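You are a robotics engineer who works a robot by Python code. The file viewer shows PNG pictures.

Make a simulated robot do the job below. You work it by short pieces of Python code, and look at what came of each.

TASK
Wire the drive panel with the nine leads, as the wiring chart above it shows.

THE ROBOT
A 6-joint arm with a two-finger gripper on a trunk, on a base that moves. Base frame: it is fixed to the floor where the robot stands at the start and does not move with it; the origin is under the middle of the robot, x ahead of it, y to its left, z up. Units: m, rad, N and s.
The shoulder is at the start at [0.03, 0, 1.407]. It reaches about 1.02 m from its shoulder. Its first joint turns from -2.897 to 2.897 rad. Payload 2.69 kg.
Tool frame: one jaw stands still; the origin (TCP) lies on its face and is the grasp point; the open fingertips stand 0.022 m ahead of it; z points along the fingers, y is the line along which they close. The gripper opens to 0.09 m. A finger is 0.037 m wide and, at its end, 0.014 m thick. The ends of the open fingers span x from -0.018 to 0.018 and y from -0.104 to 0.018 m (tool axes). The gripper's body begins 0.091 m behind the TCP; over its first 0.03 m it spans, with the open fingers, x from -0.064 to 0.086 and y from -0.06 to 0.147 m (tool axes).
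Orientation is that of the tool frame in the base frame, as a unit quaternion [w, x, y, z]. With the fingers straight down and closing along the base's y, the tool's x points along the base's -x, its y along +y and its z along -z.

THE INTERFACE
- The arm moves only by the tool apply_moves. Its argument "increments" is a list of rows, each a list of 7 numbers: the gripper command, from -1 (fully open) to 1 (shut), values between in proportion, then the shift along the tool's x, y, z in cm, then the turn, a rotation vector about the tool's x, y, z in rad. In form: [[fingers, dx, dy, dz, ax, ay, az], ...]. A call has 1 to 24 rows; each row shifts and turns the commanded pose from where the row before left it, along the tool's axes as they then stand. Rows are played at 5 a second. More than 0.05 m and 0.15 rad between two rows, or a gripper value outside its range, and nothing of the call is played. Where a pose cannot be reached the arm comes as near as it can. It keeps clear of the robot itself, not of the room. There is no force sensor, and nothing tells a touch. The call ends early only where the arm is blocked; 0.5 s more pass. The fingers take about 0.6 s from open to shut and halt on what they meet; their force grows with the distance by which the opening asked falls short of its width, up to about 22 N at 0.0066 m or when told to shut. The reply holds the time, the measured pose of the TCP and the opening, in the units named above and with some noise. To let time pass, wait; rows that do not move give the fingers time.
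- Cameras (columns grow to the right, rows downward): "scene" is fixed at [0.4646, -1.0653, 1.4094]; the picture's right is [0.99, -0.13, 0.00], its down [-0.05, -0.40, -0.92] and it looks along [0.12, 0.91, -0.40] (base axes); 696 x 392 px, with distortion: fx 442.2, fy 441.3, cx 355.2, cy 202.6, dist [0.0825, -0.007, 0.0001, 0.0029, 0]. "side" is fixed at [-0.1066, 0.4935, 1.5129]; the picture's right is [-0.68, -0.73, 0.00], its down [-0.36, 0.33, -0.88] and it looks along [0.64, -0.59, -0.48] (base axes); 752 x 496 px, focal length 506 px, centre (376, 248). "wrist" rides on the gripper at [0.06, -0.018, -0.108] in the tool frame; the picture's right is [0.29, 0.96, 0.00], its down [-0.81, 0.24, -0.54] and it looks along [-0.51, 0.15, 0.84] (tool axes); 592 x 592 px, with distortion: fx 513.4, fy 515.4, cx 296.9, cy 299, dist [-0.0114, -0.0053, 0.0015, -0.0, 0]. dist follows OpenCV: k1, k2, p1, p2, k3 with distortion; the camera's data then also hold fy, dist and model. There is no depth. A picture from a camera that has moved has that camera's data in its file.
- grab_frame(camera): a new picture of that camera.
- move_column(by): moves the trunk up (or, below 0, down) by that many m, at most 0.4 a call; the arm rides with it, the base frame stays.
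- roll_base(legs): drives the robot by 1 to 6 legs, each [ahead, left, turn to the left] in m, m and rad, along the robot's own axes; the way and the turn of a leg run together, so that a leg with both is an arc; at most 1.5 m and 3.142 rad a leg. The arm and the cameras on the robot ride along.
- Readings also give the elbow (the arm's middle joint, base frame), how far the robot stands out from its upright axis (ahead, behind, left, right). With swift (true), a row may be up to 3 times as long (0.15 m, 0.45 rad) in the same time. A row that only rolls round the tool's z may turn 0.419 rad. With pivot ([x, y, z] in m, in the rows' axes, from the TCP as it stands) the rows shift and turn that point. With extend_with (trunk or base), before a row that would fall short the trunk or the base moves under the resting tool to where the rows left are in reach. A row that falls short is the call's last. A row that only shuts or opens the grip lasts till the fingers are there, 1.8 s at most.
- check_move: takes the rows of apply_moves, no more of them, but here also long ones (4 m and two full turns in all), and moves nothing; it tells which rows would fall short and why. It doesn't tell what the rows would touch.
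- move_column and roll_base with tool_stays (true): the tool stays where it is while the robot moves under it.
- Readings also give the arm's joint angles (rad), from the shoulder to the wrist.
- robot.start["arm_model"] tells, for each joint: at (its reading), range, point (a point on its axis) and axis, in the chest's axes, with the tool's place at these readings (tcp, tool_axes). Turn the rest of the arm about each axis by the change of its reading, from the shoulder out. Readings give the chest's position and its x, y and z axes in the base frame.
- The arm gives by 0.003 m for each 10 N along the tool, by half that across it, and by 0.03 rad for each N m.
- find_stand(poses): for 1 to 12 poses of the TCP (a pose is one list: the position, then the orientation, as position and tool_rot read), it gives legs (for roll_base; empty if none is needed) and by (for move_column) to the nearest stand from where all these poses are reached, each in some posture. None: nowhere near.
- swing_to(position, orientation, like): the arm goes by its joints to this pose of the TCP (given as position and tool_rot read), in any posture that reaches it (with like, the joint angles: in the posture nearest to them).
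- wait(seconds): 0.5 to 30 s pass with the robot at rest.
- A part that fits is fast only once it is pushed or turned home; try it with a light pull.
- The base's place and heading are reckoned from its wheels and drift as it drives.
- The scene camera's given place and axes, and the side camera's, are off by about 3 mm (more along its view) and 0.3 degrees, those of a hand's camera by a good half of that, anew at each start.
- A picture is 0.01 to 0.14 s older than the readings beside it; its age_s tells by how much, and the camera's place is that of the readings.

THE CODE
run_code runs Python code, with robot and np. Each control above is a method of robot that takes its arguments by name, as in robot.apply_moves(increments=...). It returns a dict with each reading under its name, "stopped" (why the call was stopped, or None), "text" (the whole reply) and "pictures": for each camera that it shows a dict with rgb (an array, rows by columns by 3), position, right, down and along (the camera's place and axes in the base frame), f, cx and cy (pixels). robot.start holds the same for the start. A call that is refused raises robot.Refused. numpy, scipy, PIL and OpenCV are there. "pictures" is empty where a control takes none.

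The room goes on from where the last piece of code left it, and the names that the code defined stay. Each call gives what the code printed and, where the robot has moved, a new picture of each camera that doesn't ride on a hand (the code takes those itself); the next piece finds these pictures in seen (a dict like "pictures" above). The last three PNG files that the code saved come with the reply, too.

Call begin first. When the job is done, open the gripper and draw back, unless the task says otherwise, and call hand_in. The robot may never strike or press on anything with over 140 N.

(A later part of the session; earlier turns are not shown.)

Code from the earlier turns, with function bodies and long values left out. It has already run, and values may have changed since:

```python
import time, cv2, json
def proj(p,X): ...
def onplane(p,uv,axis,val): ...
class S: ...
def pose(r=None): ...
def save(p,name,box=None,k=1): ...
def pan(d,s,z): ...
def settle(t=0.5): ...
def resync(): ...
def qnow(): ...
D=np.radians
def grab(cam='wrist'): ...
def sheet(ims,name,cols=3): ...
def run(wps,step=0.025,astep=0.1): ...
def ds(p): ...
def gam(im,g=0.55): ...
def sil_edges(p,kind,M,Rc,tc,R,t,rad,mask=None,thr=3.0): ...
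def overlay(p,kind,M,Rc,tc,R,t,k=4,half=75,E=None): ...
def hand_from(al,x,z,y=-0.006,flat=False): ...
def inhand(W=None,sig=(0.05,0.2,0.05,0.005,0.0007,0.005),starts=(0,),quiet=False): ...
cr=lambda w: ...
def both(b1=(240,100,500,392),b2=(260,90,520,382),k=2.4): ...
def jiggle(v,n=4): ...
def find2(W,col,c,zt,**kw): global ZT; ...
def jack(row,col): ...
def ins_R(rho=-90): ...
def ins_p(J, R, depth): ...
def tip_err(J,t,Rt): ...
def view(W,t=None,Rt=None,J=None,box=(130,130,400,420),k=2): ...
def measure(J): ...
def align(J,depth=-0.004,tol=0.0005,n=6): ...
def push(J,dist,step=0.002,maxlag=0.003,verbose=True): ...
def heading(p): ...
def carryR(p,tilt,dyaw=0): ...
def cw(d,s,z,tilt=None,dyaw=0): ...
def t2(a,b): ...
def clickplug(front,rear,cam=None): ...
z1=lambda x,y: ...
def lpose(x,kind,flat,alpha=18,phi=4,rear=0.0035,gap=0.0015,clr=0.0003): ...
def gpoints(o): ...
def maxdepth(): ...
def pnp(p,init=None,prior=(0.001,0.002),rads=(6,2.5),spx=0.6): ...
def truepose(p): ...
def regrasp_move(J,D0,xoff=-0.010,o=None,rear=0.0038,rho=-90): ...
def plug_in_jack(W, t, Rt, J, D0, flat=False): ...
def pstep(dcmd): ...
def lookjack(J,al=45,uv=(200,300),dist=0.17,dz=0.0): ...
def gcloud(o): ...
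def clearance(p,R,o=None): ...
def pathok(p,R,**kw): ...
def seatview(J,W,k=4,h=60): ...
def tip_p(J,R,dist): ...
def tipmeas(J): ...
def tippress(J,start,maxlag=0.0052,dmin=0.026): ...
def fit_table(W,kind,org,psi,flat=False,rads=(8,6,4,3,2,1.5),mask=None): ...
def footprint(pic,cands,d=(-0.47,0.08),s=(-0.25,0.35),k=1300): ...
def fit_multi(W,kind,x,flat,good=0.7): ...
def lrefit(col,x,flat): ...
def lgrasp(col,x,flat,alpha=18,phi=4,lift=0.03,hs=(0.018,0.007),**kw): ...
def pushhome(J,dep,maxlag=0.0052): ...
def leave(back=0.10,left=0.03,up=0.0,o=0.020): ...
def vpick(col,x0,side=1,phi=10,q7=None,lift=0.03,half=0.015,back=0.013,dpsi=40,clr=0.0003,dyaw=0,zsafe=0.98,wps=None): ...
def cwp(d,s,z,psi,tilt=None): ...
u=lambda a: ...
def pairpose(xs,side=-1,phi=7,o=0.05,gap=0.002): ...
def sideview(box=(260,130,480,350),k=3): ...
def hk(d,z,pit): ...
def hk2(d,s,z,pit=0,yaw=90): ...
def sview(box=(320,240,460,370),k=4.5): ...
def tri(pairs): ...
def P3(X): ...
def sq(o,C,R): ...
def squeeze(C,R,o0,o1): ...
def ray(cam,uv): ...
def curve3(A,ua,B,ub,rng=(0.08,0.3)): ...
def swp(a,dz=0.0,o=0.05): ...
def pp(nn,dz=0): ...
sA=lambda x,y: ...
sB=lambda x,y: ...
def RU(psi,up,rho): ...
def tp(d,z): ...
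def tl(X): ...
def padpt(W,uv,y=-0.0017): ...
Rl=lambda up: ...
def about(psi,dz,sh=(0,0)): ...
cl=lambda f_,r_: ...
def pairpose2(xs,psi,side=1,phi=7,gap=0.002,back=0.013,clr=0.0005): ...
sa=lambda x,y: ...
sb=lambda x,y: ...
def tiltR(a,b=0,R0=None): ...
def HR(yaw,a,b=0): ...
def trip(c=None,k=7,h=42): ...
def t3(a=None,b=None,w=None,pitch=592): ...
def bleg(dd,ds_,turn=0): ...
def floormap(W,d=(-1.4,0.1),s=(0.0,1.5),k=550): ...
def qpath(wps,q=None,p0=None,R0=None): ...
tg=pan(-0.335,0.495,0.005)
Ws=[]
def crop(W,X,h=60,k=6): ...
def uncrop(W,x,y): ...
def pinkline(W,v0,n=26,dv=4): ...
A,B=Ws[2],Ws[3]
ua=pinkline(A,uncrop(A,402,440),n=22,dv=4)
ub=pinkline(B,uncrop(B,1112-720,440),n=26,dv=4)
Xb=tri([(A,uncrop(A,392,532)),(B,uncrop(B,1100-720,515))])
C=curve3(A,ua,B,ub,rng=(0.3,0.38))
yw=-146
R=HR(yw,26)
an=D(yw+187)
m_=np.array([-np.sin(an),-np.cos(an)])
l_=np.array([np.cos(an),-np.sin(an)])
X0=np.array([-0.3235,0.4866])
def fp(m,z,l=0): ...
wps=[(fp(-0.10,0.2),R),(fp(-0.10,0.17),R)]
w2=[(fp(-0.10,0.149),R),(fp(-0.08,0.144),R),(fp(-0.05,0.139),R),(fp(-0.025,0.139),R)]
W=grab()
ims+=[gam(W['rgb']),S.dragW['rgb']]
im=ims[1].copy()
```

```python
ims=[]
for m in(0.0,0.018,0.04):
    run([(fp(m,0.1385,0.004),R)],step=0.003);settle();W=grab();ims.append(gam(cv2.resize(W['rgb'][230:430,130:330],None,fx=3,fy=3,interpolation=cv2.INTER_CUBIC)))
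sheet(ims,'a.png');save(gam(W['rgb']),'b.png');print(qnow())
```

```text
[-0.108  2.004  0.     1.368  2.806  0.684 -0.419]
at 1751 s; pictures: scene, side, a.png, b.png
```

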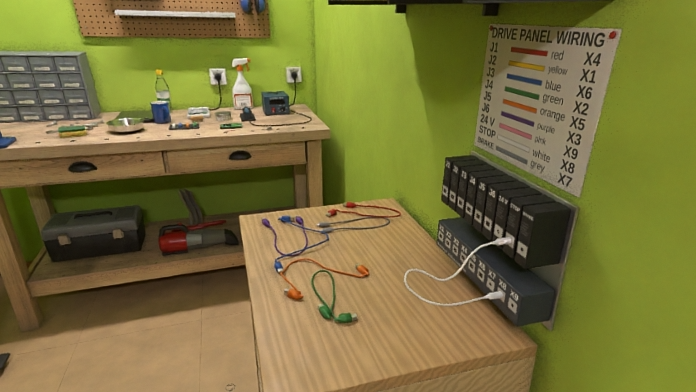

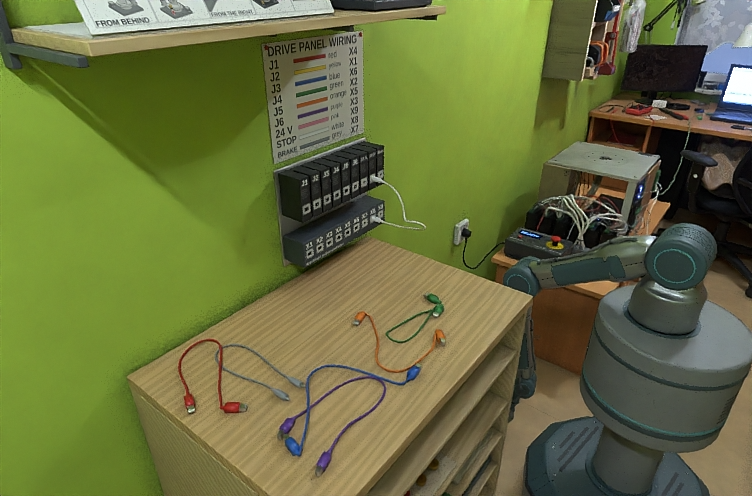

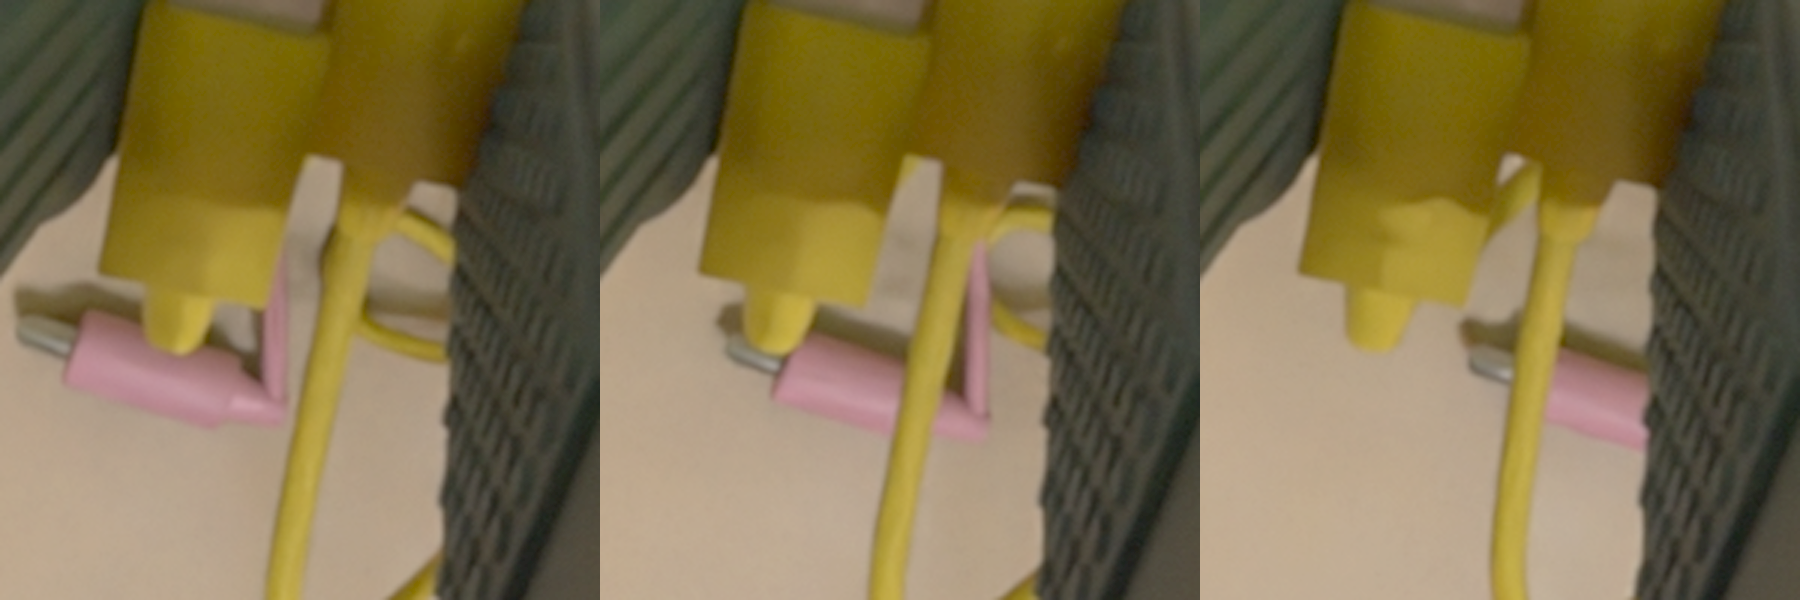

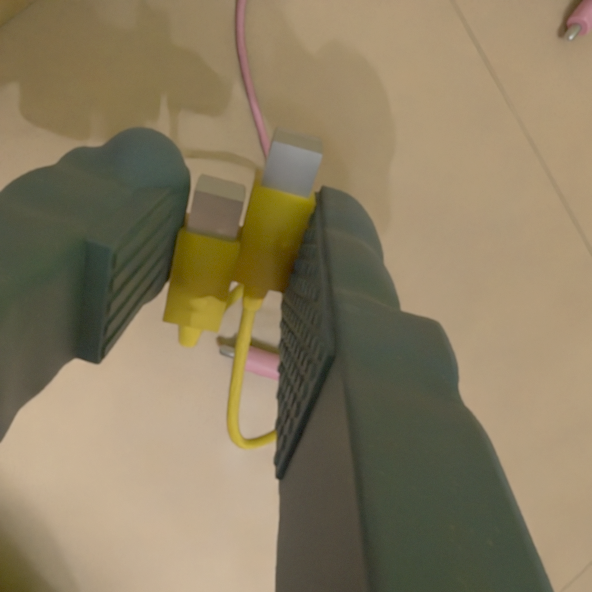

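```python
def z3(W): return gam(cv2.resize(W['rgb'][230:430,130:330],None,fx=3,fy=3,interpolation=cv2.INTER_CUBIC))
wps=[]
for i in range(3): wps+=[(fp(0.04,0.143,0.004),R),(fp(0.04,0.143,0.004),R),(fp(0.04,0.137,0.004),R),(fp(0.04,0.137,0.004),R)]
run(wps,step=0.008);settle();ims=[z3(grab())]
run([(fp(0.02,0.1385,0.004),R)],step=0.004);settle();ims.append(z3(grab()))
run([(fp(0.008,0.1385,0.004),R)],step=0.004);settle();ims.append(z3(grab()))
sheet(ims,'a.png')
```

```text
at 1761 s; pictures: scene, side, a.png
```

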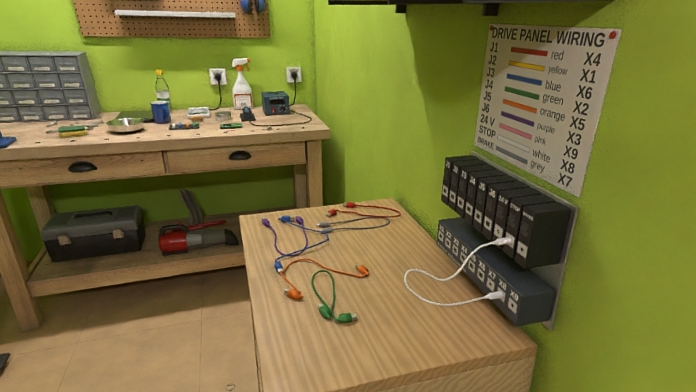

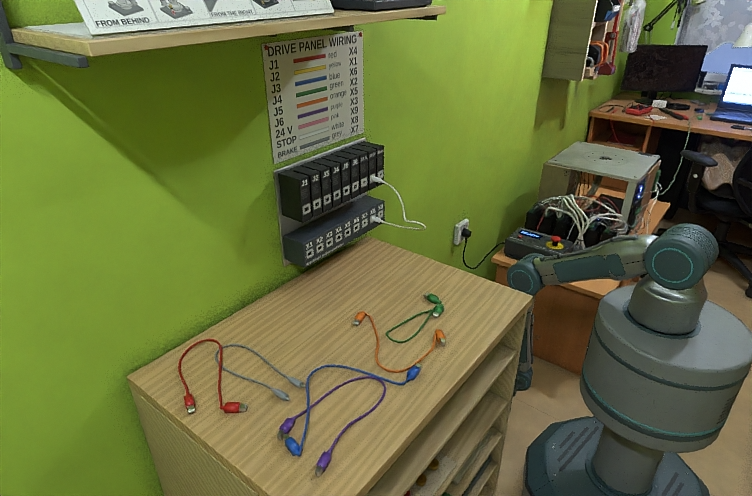

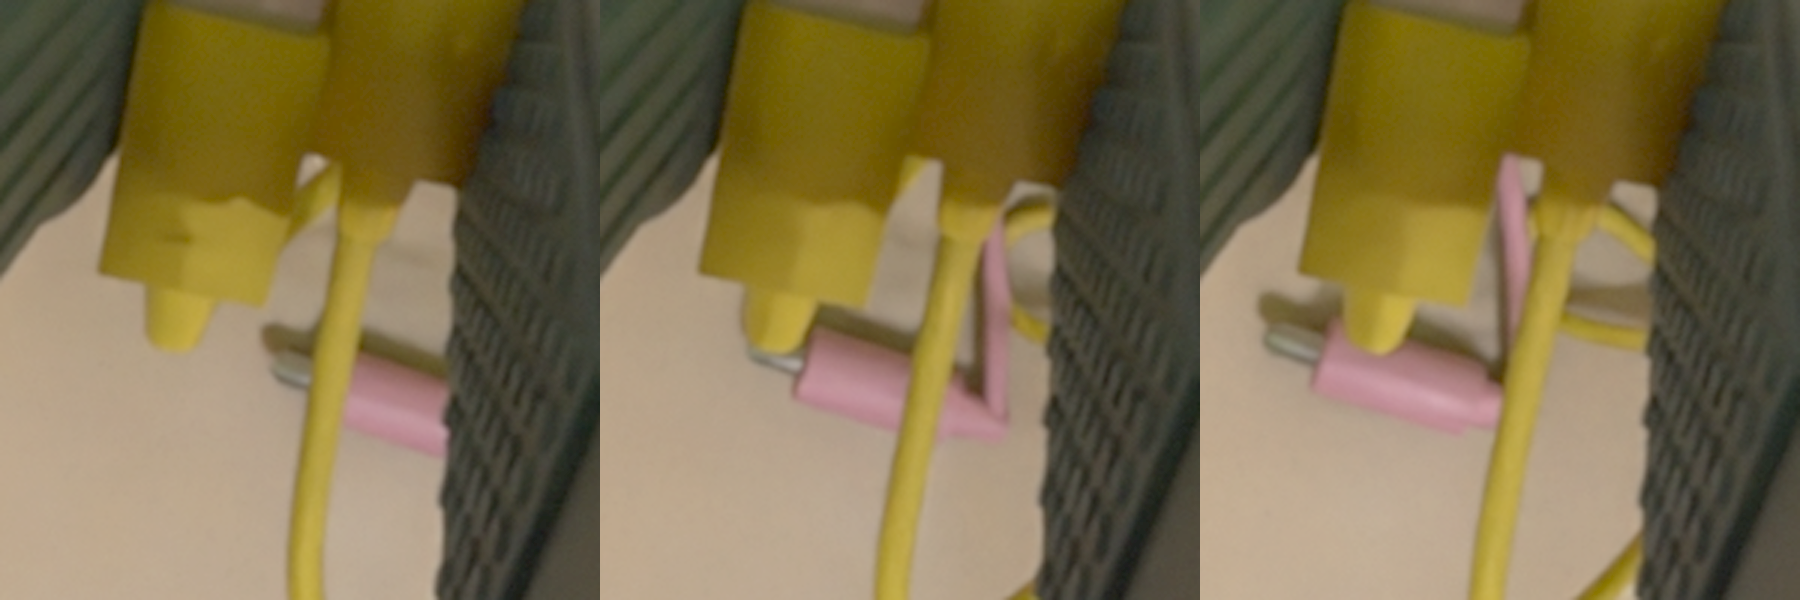

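```python
def z4(W): return gam(cv2.resize(W['rgb'][255:375,190:310],None,fx=5,fy=5,interpolation=cv2.INTER_CUBIC))
run([(fp(-0.04,0.147,0.0),R),(fp(-0.10,0.16,0.0),R)],step=0.006);settle();robot.wait(seconds=1.5)
run([(fp(-0.10,0.149,0.0),R),(fp(-0.08,0.144),R),(fp(-0.055,0.137),R)],step=0.004);settle();ims=[z4(grab())]
run([(fp(-0.04,0.133),R)],step=0.003);settle();ims.append(z4(grab()));print(pose()[0][2])
run([(fp(-0.025,0.129),R)],step=0.003);settle();ims.append(z4(grab()));print(pose()[0][2],qnow())
sheet(ims,'a.png')
```

```text
0.1348
0.1298 [ 0.035  2.021  0.     1.223  2.621  0.559 -0.367]
at 1781 s; pictures: scene, side, a.png
```

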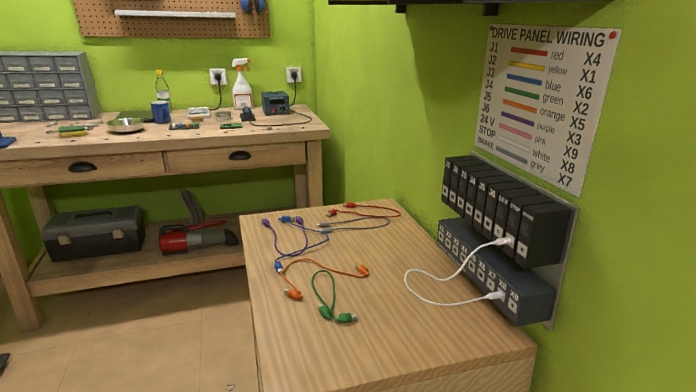

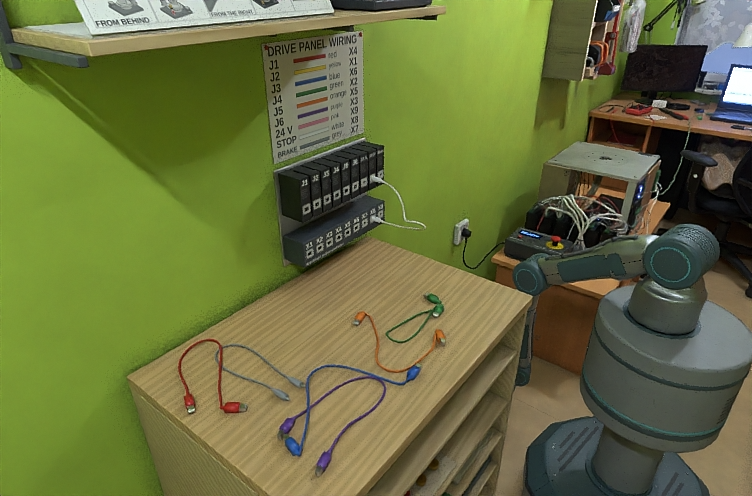

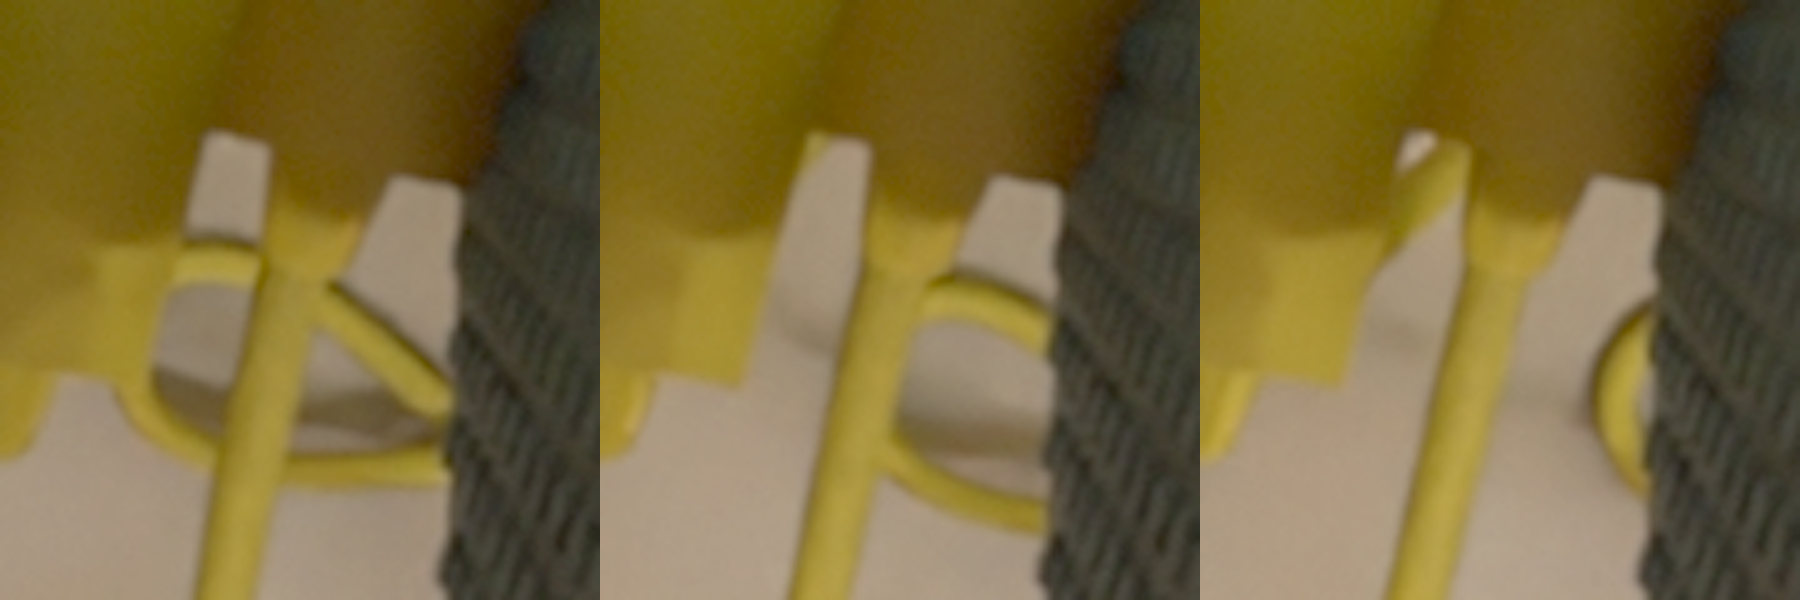

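```python
run([(fp(-0.04,0.147,0.0),R),(fp(-0.10,0.16,0.012),R)],step=0.006);settle();robot.wait(seconds=1.5)
run([(fp(-0.10,0.149,0.012),R),(fp(-0.08,0.144,0.012),R),(fp(-0.055,0.139,0.012),R),(fp(-0.005,0.137,0.012),R)],step=0.004);settle();ims=[z3(grab())]
run([(fp(0.0,0.136,-0.005),R)],step=0.003);settle();ims.append(z3(grab()))
run([(fp(0.005,0.135,-0.022),R)],step=0.003);settle();ims.append(z3(grab()))
print(qnow());sheet(ims,'a.png')
```

```text
[ 0.03   2.014  0.     1.333  2.693  0.649 -0.449]
at 1802 s; pictures: scene, side, a.png
```

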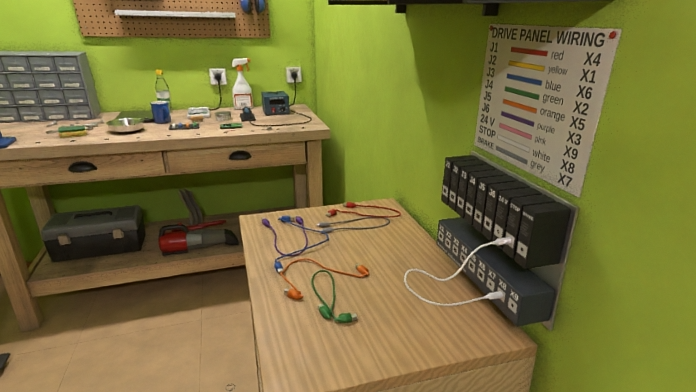

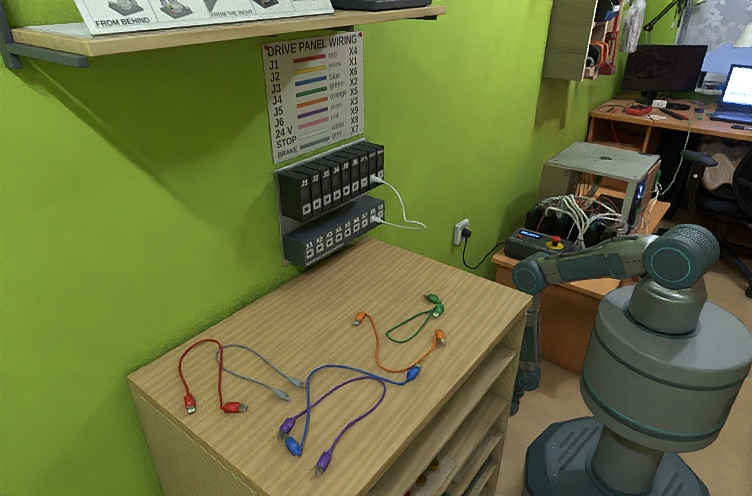

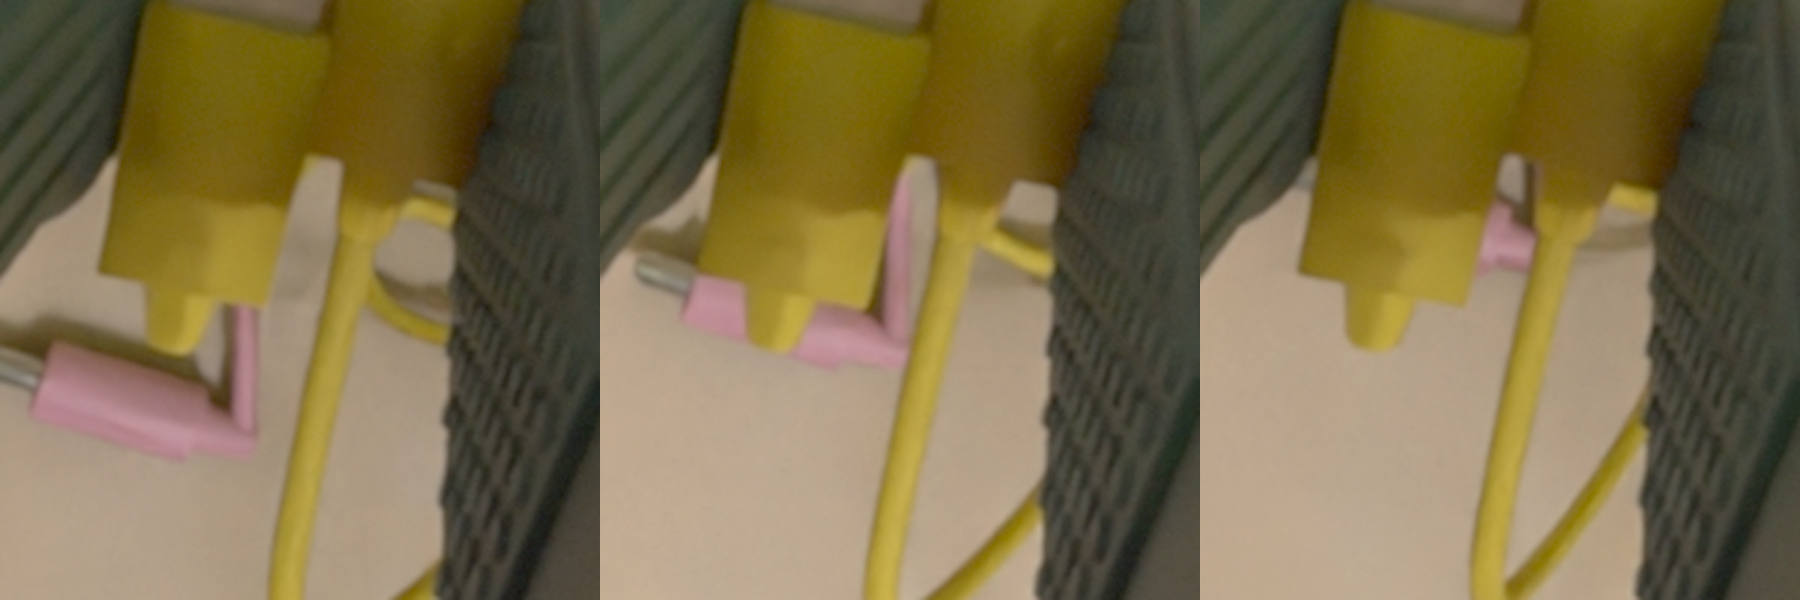

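```python
run([(fp(0.02,0.136,-0.012),R)],step=0.003);settle();ims=[z3(grab())]
run([(fp(0.035,0.138,0.0),R)],step=0.003);settle();ims.append(z3(grab()))
run([(fp(0.02,0.140,0.006),R)],step=0.003);settle();ims.append(z3(grab()))
print(qnow());sheet(ims,'a.png')
```

```text
[-0.068  1.995  0.     1.34   2.761  0.648 -0.41 ]
at 1812 s; pictures: scene, side, a.png
```

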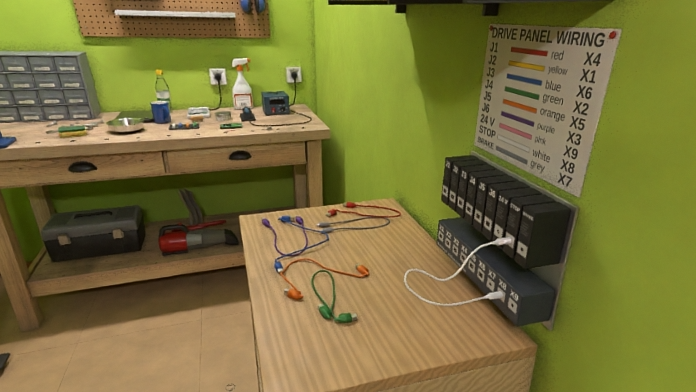

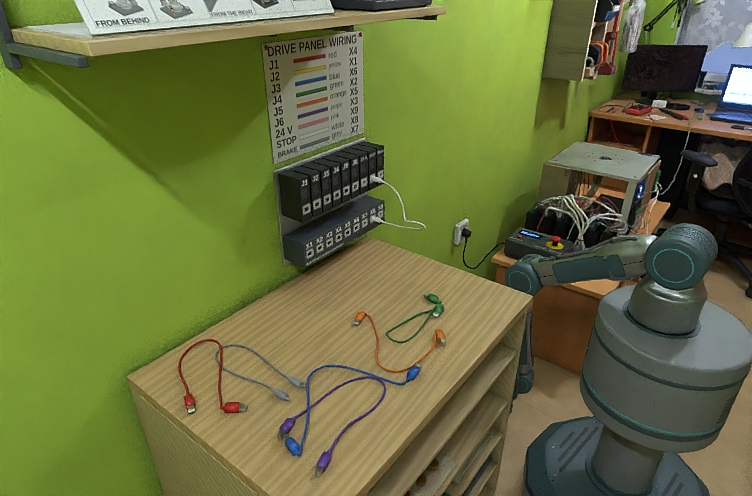

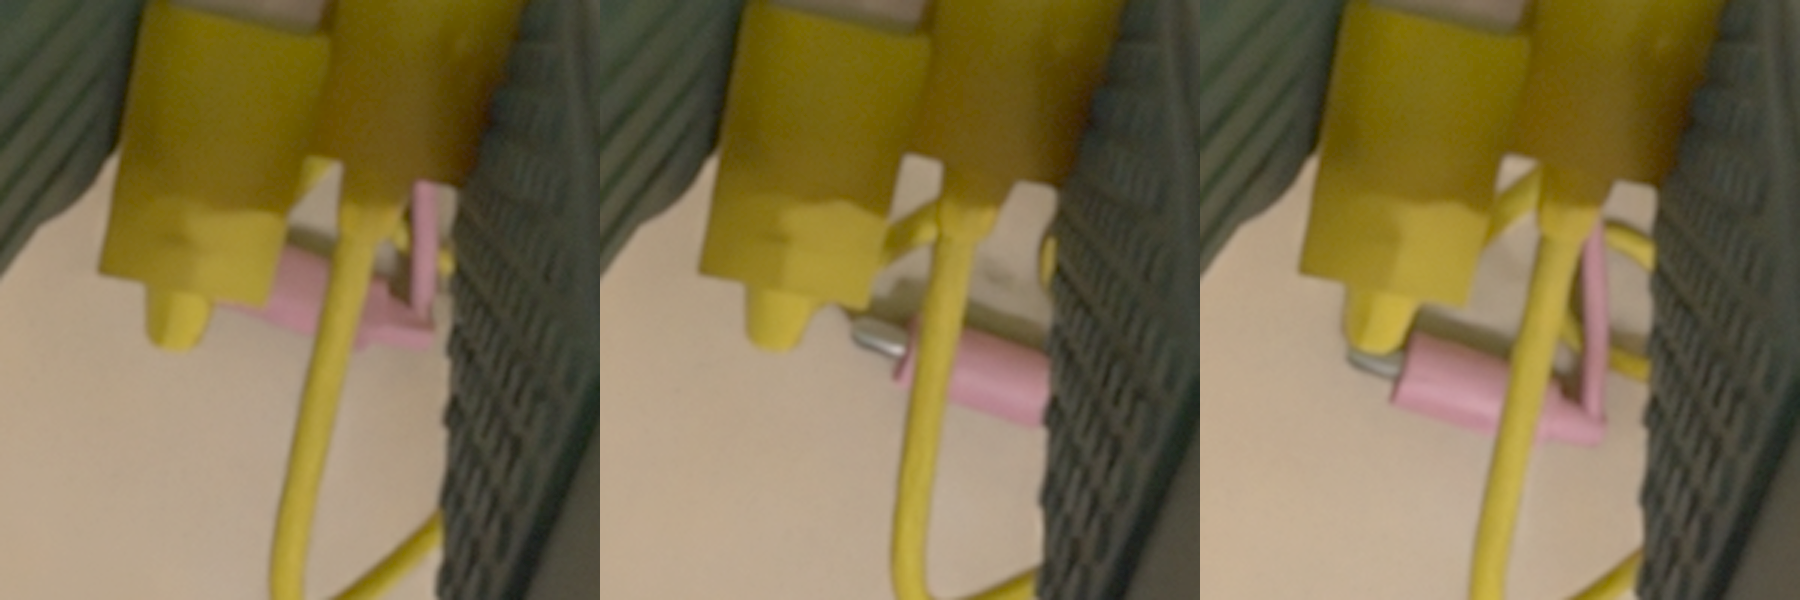

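```python
R=HR(-143,26)
ims=[]
for m in(0.025,0.032,0.04):
    run([(fp(m,0.138,0.025),R),(fp(m,0.137,-0.012),R),(fp(m,0.138,0.025),R),(fp(m,0.137,-0.012),R),(fp(m,0.139,0.008),R)],step=0.005);settle();ims.append(z3(grab()))
print(qnow());sheet(ims,'a.png')
```

```text
[-0.105  2.     0.     1.356  2.763  0.661 -0.429]
at 1840 s; pictures: scene, side, a.png
```

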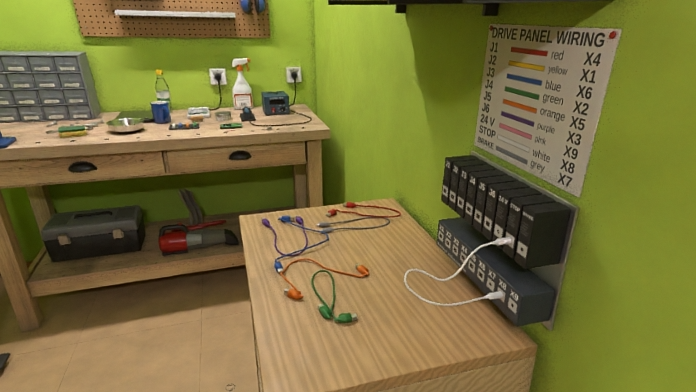

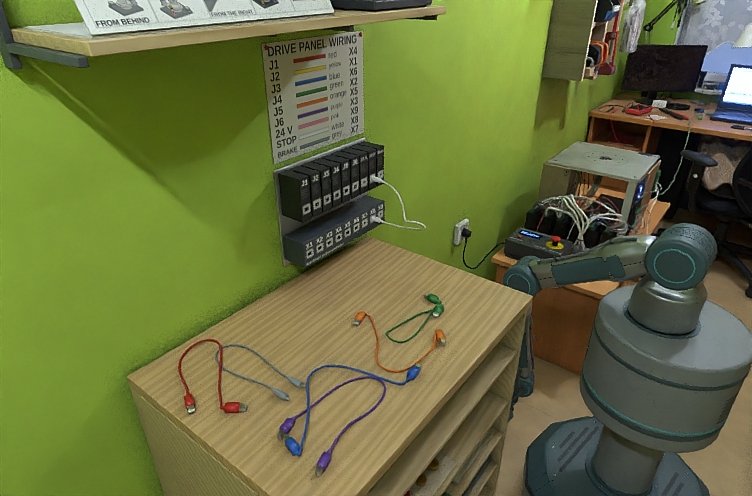

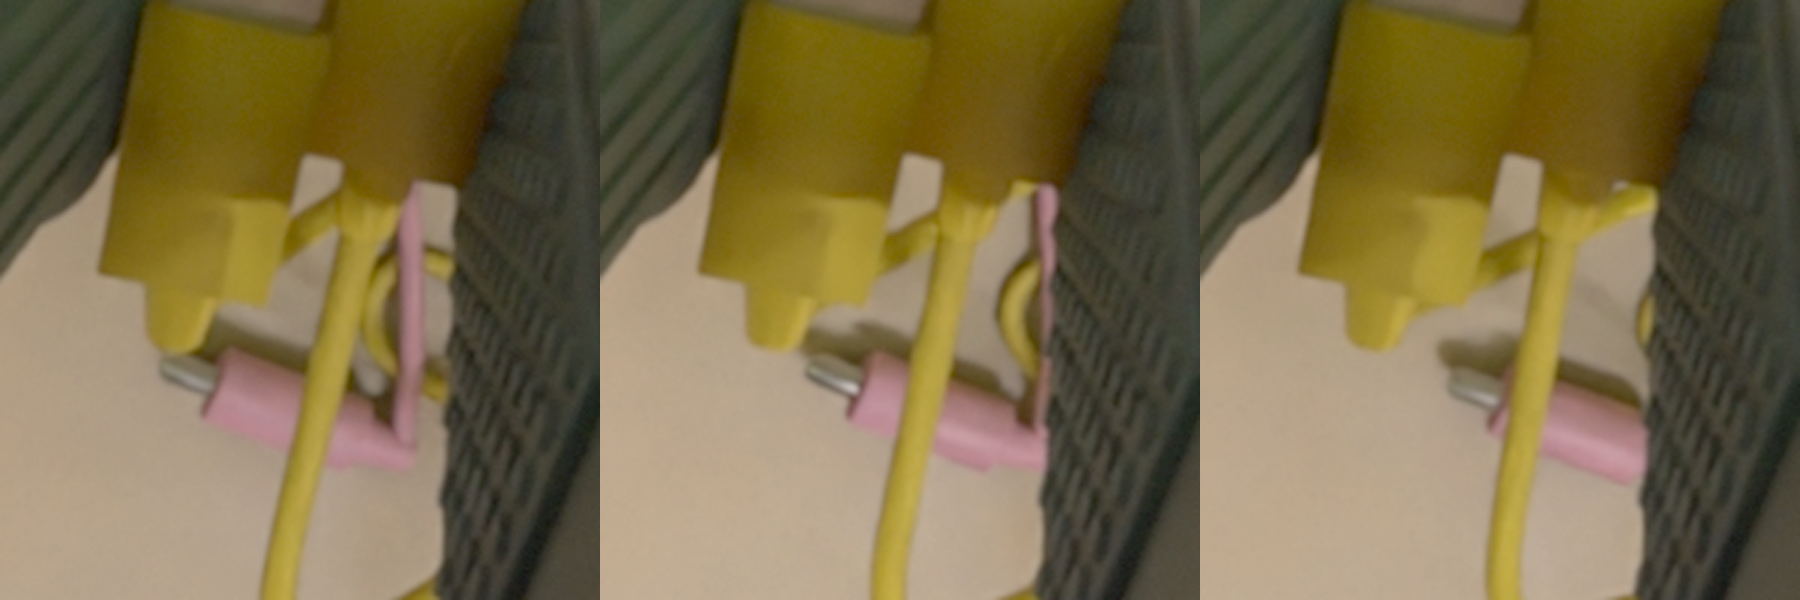

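```python
wps=[(fp(0.02,0.140,0.01),HR(-141,26)),(fp(0.032,0.141,0.035),HR(-138,26)),(fp(0.045,0.141,0.055),HR(-135,26)),(fp(0.056,0.141,0.075),HR(-133,26))]
qpath(wps);ims=[]
run(wps[:2],step=0.003);settle();ims.append(z3(grab()))
for w in wps[2:]:
    run([w],step=0.003);settle();W=grab();ims.append(z3(W))
sheet(ims,'a.png');save(gam(W['rgb']),'b.png')
```

```text
True [-0.309  0.445  0.14 ] [-0.06  2.    0.    1.31  2.67  0.61 -0.41] elbow [-0.38  0.5   0.73] wrist [-0.4   0.5   0.35]
True [-0.298  0.42   0.141] [-0.12  1.99  0.    1.29  2.65  0.59 -0.38] elbow [-0.38  0.48  0.73] wrist [-0.39  0.48  0.35]
True [-0.292  0.397  0.141] [-0.17  1.99  0.    1.26  2.64  0.56 -0.36] elbow [-0.38  0.46  0.73] wrist [-0.38  0.46  0.35]
True [-0.284  0.375  0.141] [-0.22  1.99  0.    1.23  2.63  0.54 -0.33] elbow [-0.38  0.44  0.73] wrist [-0.37  0.44  0.35]
at 1853 s; pictures: scene, side, a.png, b.png
```

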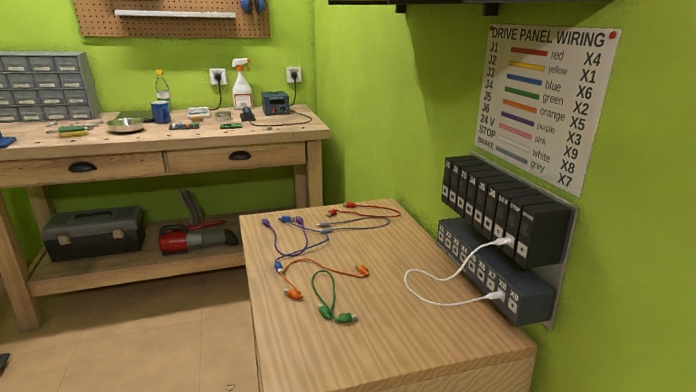

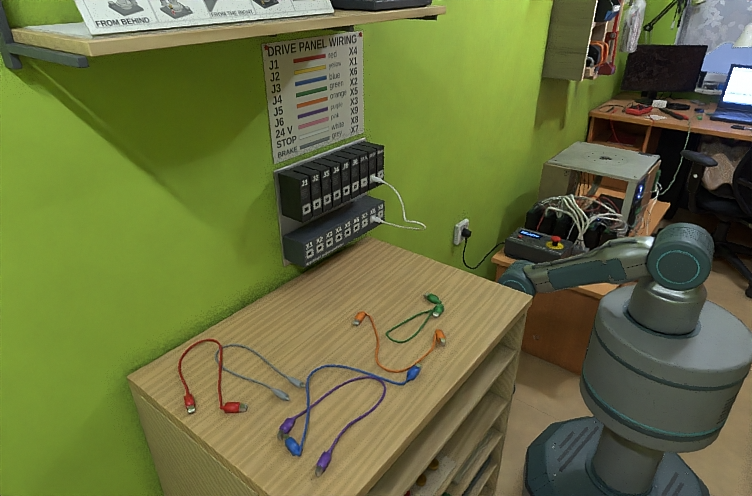

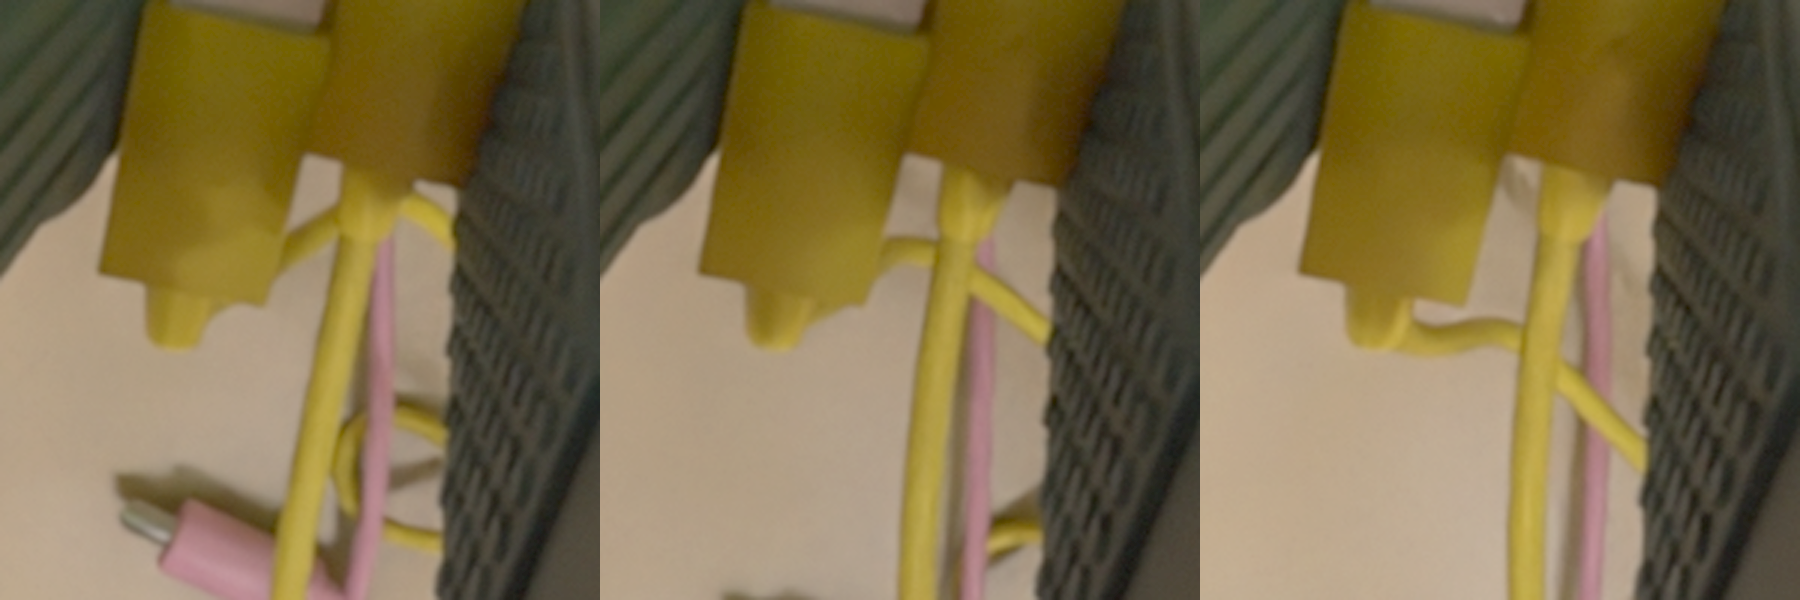

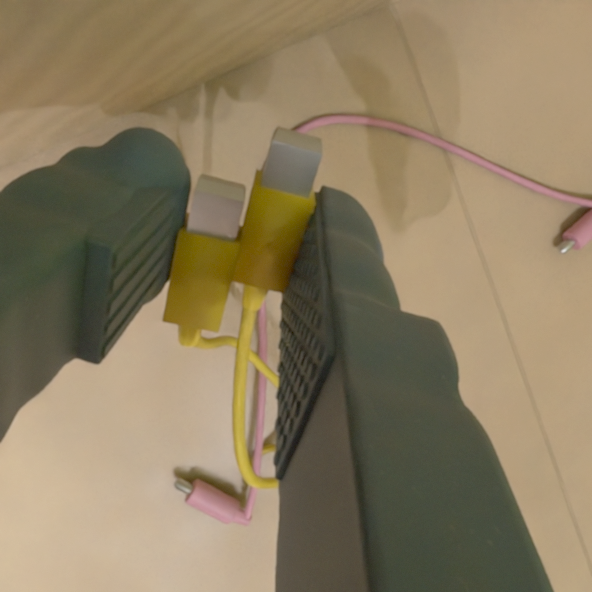

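```python
R=HR(-143,26)
run([(fp(0.045,0.139,0.05),HR(-136,26)),(fp(0.03,0.137,0.02),HR(-141,26)),(fp(0.022,0.136,0.0),R)],step=0.004);settle();ims=[z3(grab())]
run([(fp(0.022,0.135,-0.018),R),(fp(0.028,0.136,0.0),R),(fp(0.028,0.135,-0.018),R),(fp(0.02,0.137,0.004),R)],step=0.004);settle();ims.append(z3(grab()))
run([(fp(0.0,0.139,0.004),R)],step=0.004);settle();ims.append(z3(grab()))
sheet(ims,'a.png')
```

```text
at 1869 s; pictures: scene, side, a.png
```

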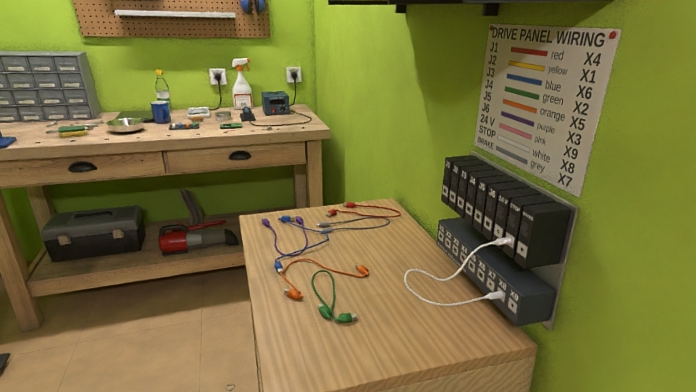

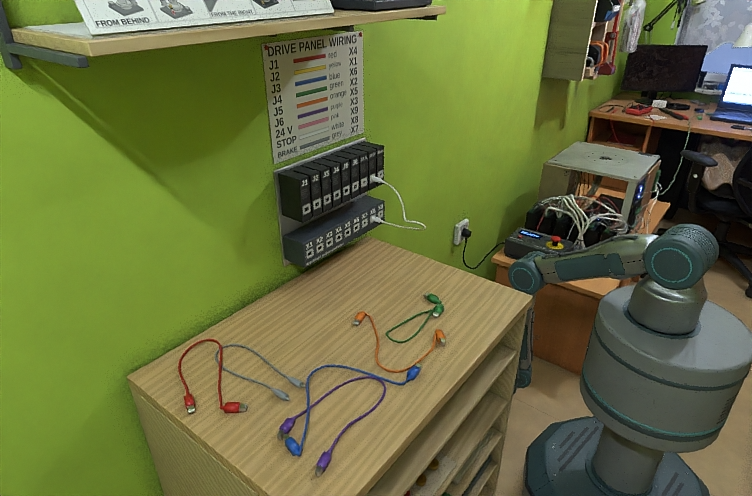

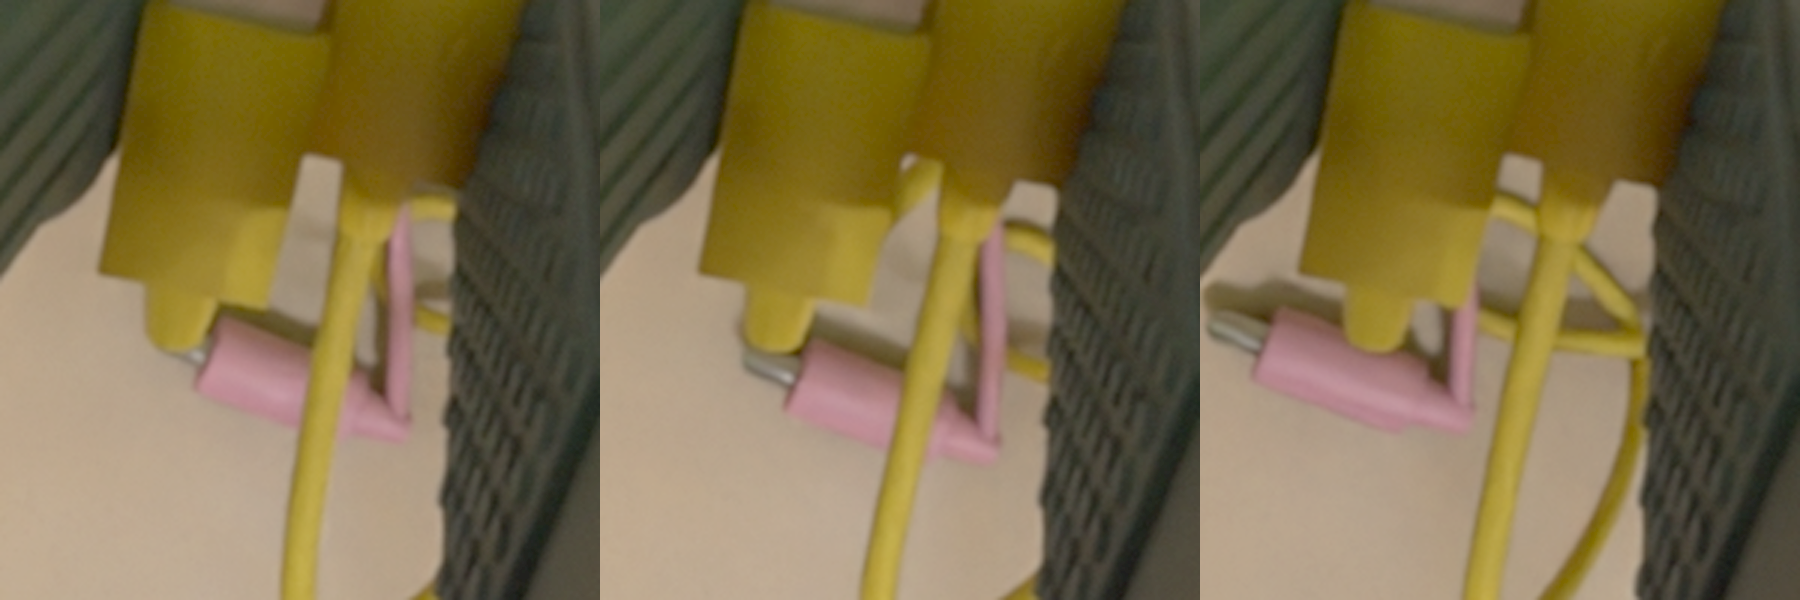

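```python
W=grab();E=ds(onplane(W,(230,318),2,0.004));Hh=ds(onplane(W,(277,343),2,0.004));Bt=ds(onplane(W,(218,369),2,0.006));print(E,Hh,Bt,P3(pose()[0]))
def ml(yw): an=D(yw+187);return np.array([-np.sin(an),-np.cos(an)]),np.array([np.cos(an),-np.sin(an)])
def hq(P,yw,m,z,l=0.028,a=26):
    mm,ll=ml(yw);q=P+mm*m+ll*l;return pan(q[0],q[1],z),HR(yw,a)
wps=[hq(E,-143,0.022,0.139),hq(E,-125,0.024,0.139),hq(E,-105,0.024,0.139),hq(E,-85,0.024,0.139),hq(E,-70,0.024,0.139)]
qpath(wps);ims=[]
run(wps[:3],step=0.004,astep=0.05);settle();ims.append(z3(grab()))
run(wps[3:],step=0.004,astep=0.05);settle();ims.append(z3(grab()))
run([hq(E,-70,0.008,0.139)],step=0.004);settle();W=grab();ims.append(z3(W))
sheet(ims,'a.png')
```

```text
[-0.322   0.4946] [-0.3101  0.5198] [-0.3418  0.5118] [-0.3024  0.4661  0.1402]
True [-0.317  0.459  0.139] [-0.02  2.    0.    1.33  2.68  0.63 -0.43] elbow [-0.38  0.51  0.73] wrist [-0.41  0.51  0.35]
True [-0.33   0.459  0.139] [ 0.05  2.    0.    1.3   2.35  0.57 -0.49] elbow [-0.38  0.54  0.73] wrist [-0.4   0.54  0.35]
True [-0.342  0.464  0.139] [ 0.11  2.    0.    1.24  1.9   0.49 -0.44] elbow [-0.39  0.56  0.73] wrist [-0.39  0.56  0.35]
True [-0.351  0.472  0.139] [ 0.14  2.    0.    1.15  1.37  0.47 -0.27] elbow [-0.39  0.57  0.73] wrist [-0.36  0.58  0.35]
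True [-0.356  0.481  0.139] [ 0.14  2.01  0.    1.07  0.99  0.5  -0.13] elbow [-0.4   0.57  0.72] wrist [-0.34  0.59  0.35]
at 1883 s; pictures: scene, side, a.png
```

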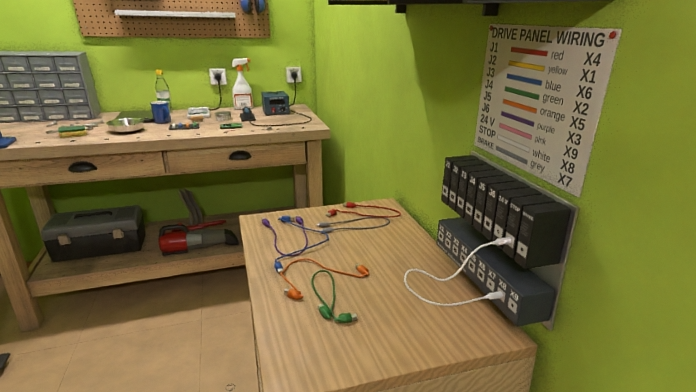

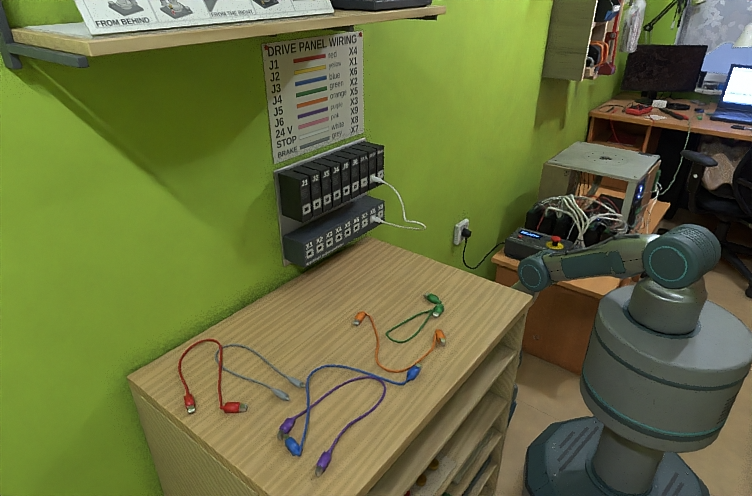

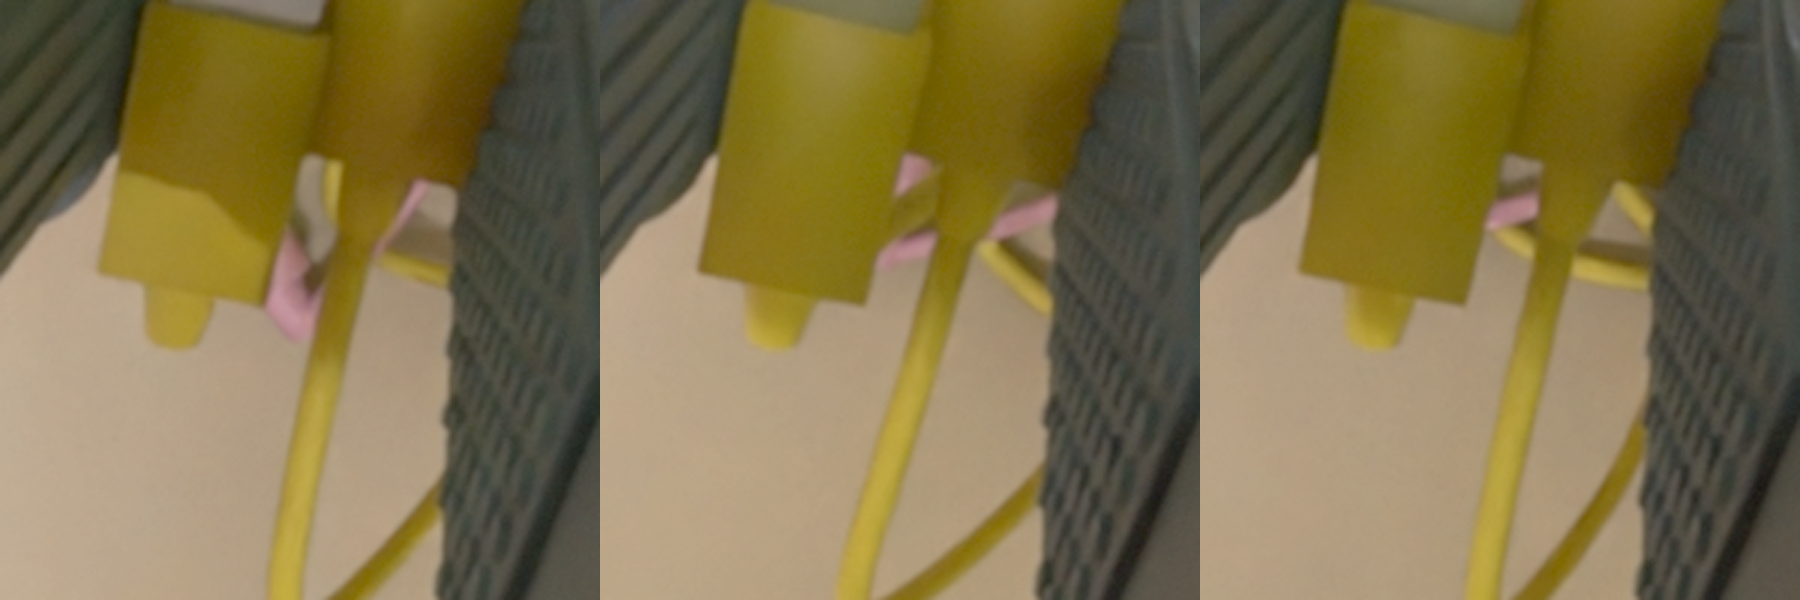

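```python
Hh=ds(onplane(W,(300,324),2,0.004));print(Hh,P3(S.cp),P3(hq(Hh,-70,0.038,0.139,0.03)[0]))
ims=[]
def hh(yw,m=0.026,z=0.137,l=0.033): return hq(Hh,yw,m,z,l)
run([hh(-70),hh(-85),hh(-100)],step=0.004,astep=0.05);settle();ims.append(z3(grab()))
run([hh(-115),hh(-130)],step=0.004,astep=0.05);settle();ims.append(z3(grab()))
run([hh(-145)],step=0.004,astep=0.05);settle();W=grab();ims.append(z3(W));print(qnow())
sheet(ims,'a.png')
```

```text
[-0.2928  0.4838] [-0.3419  0.4733  0.139 ] [-0.3403  0.4744  0.139 ]
[-0.093  2.002  0.     1.257  2.726  0.578 -0.358]
at 1897 s; pictures: scene, side, a.png
```

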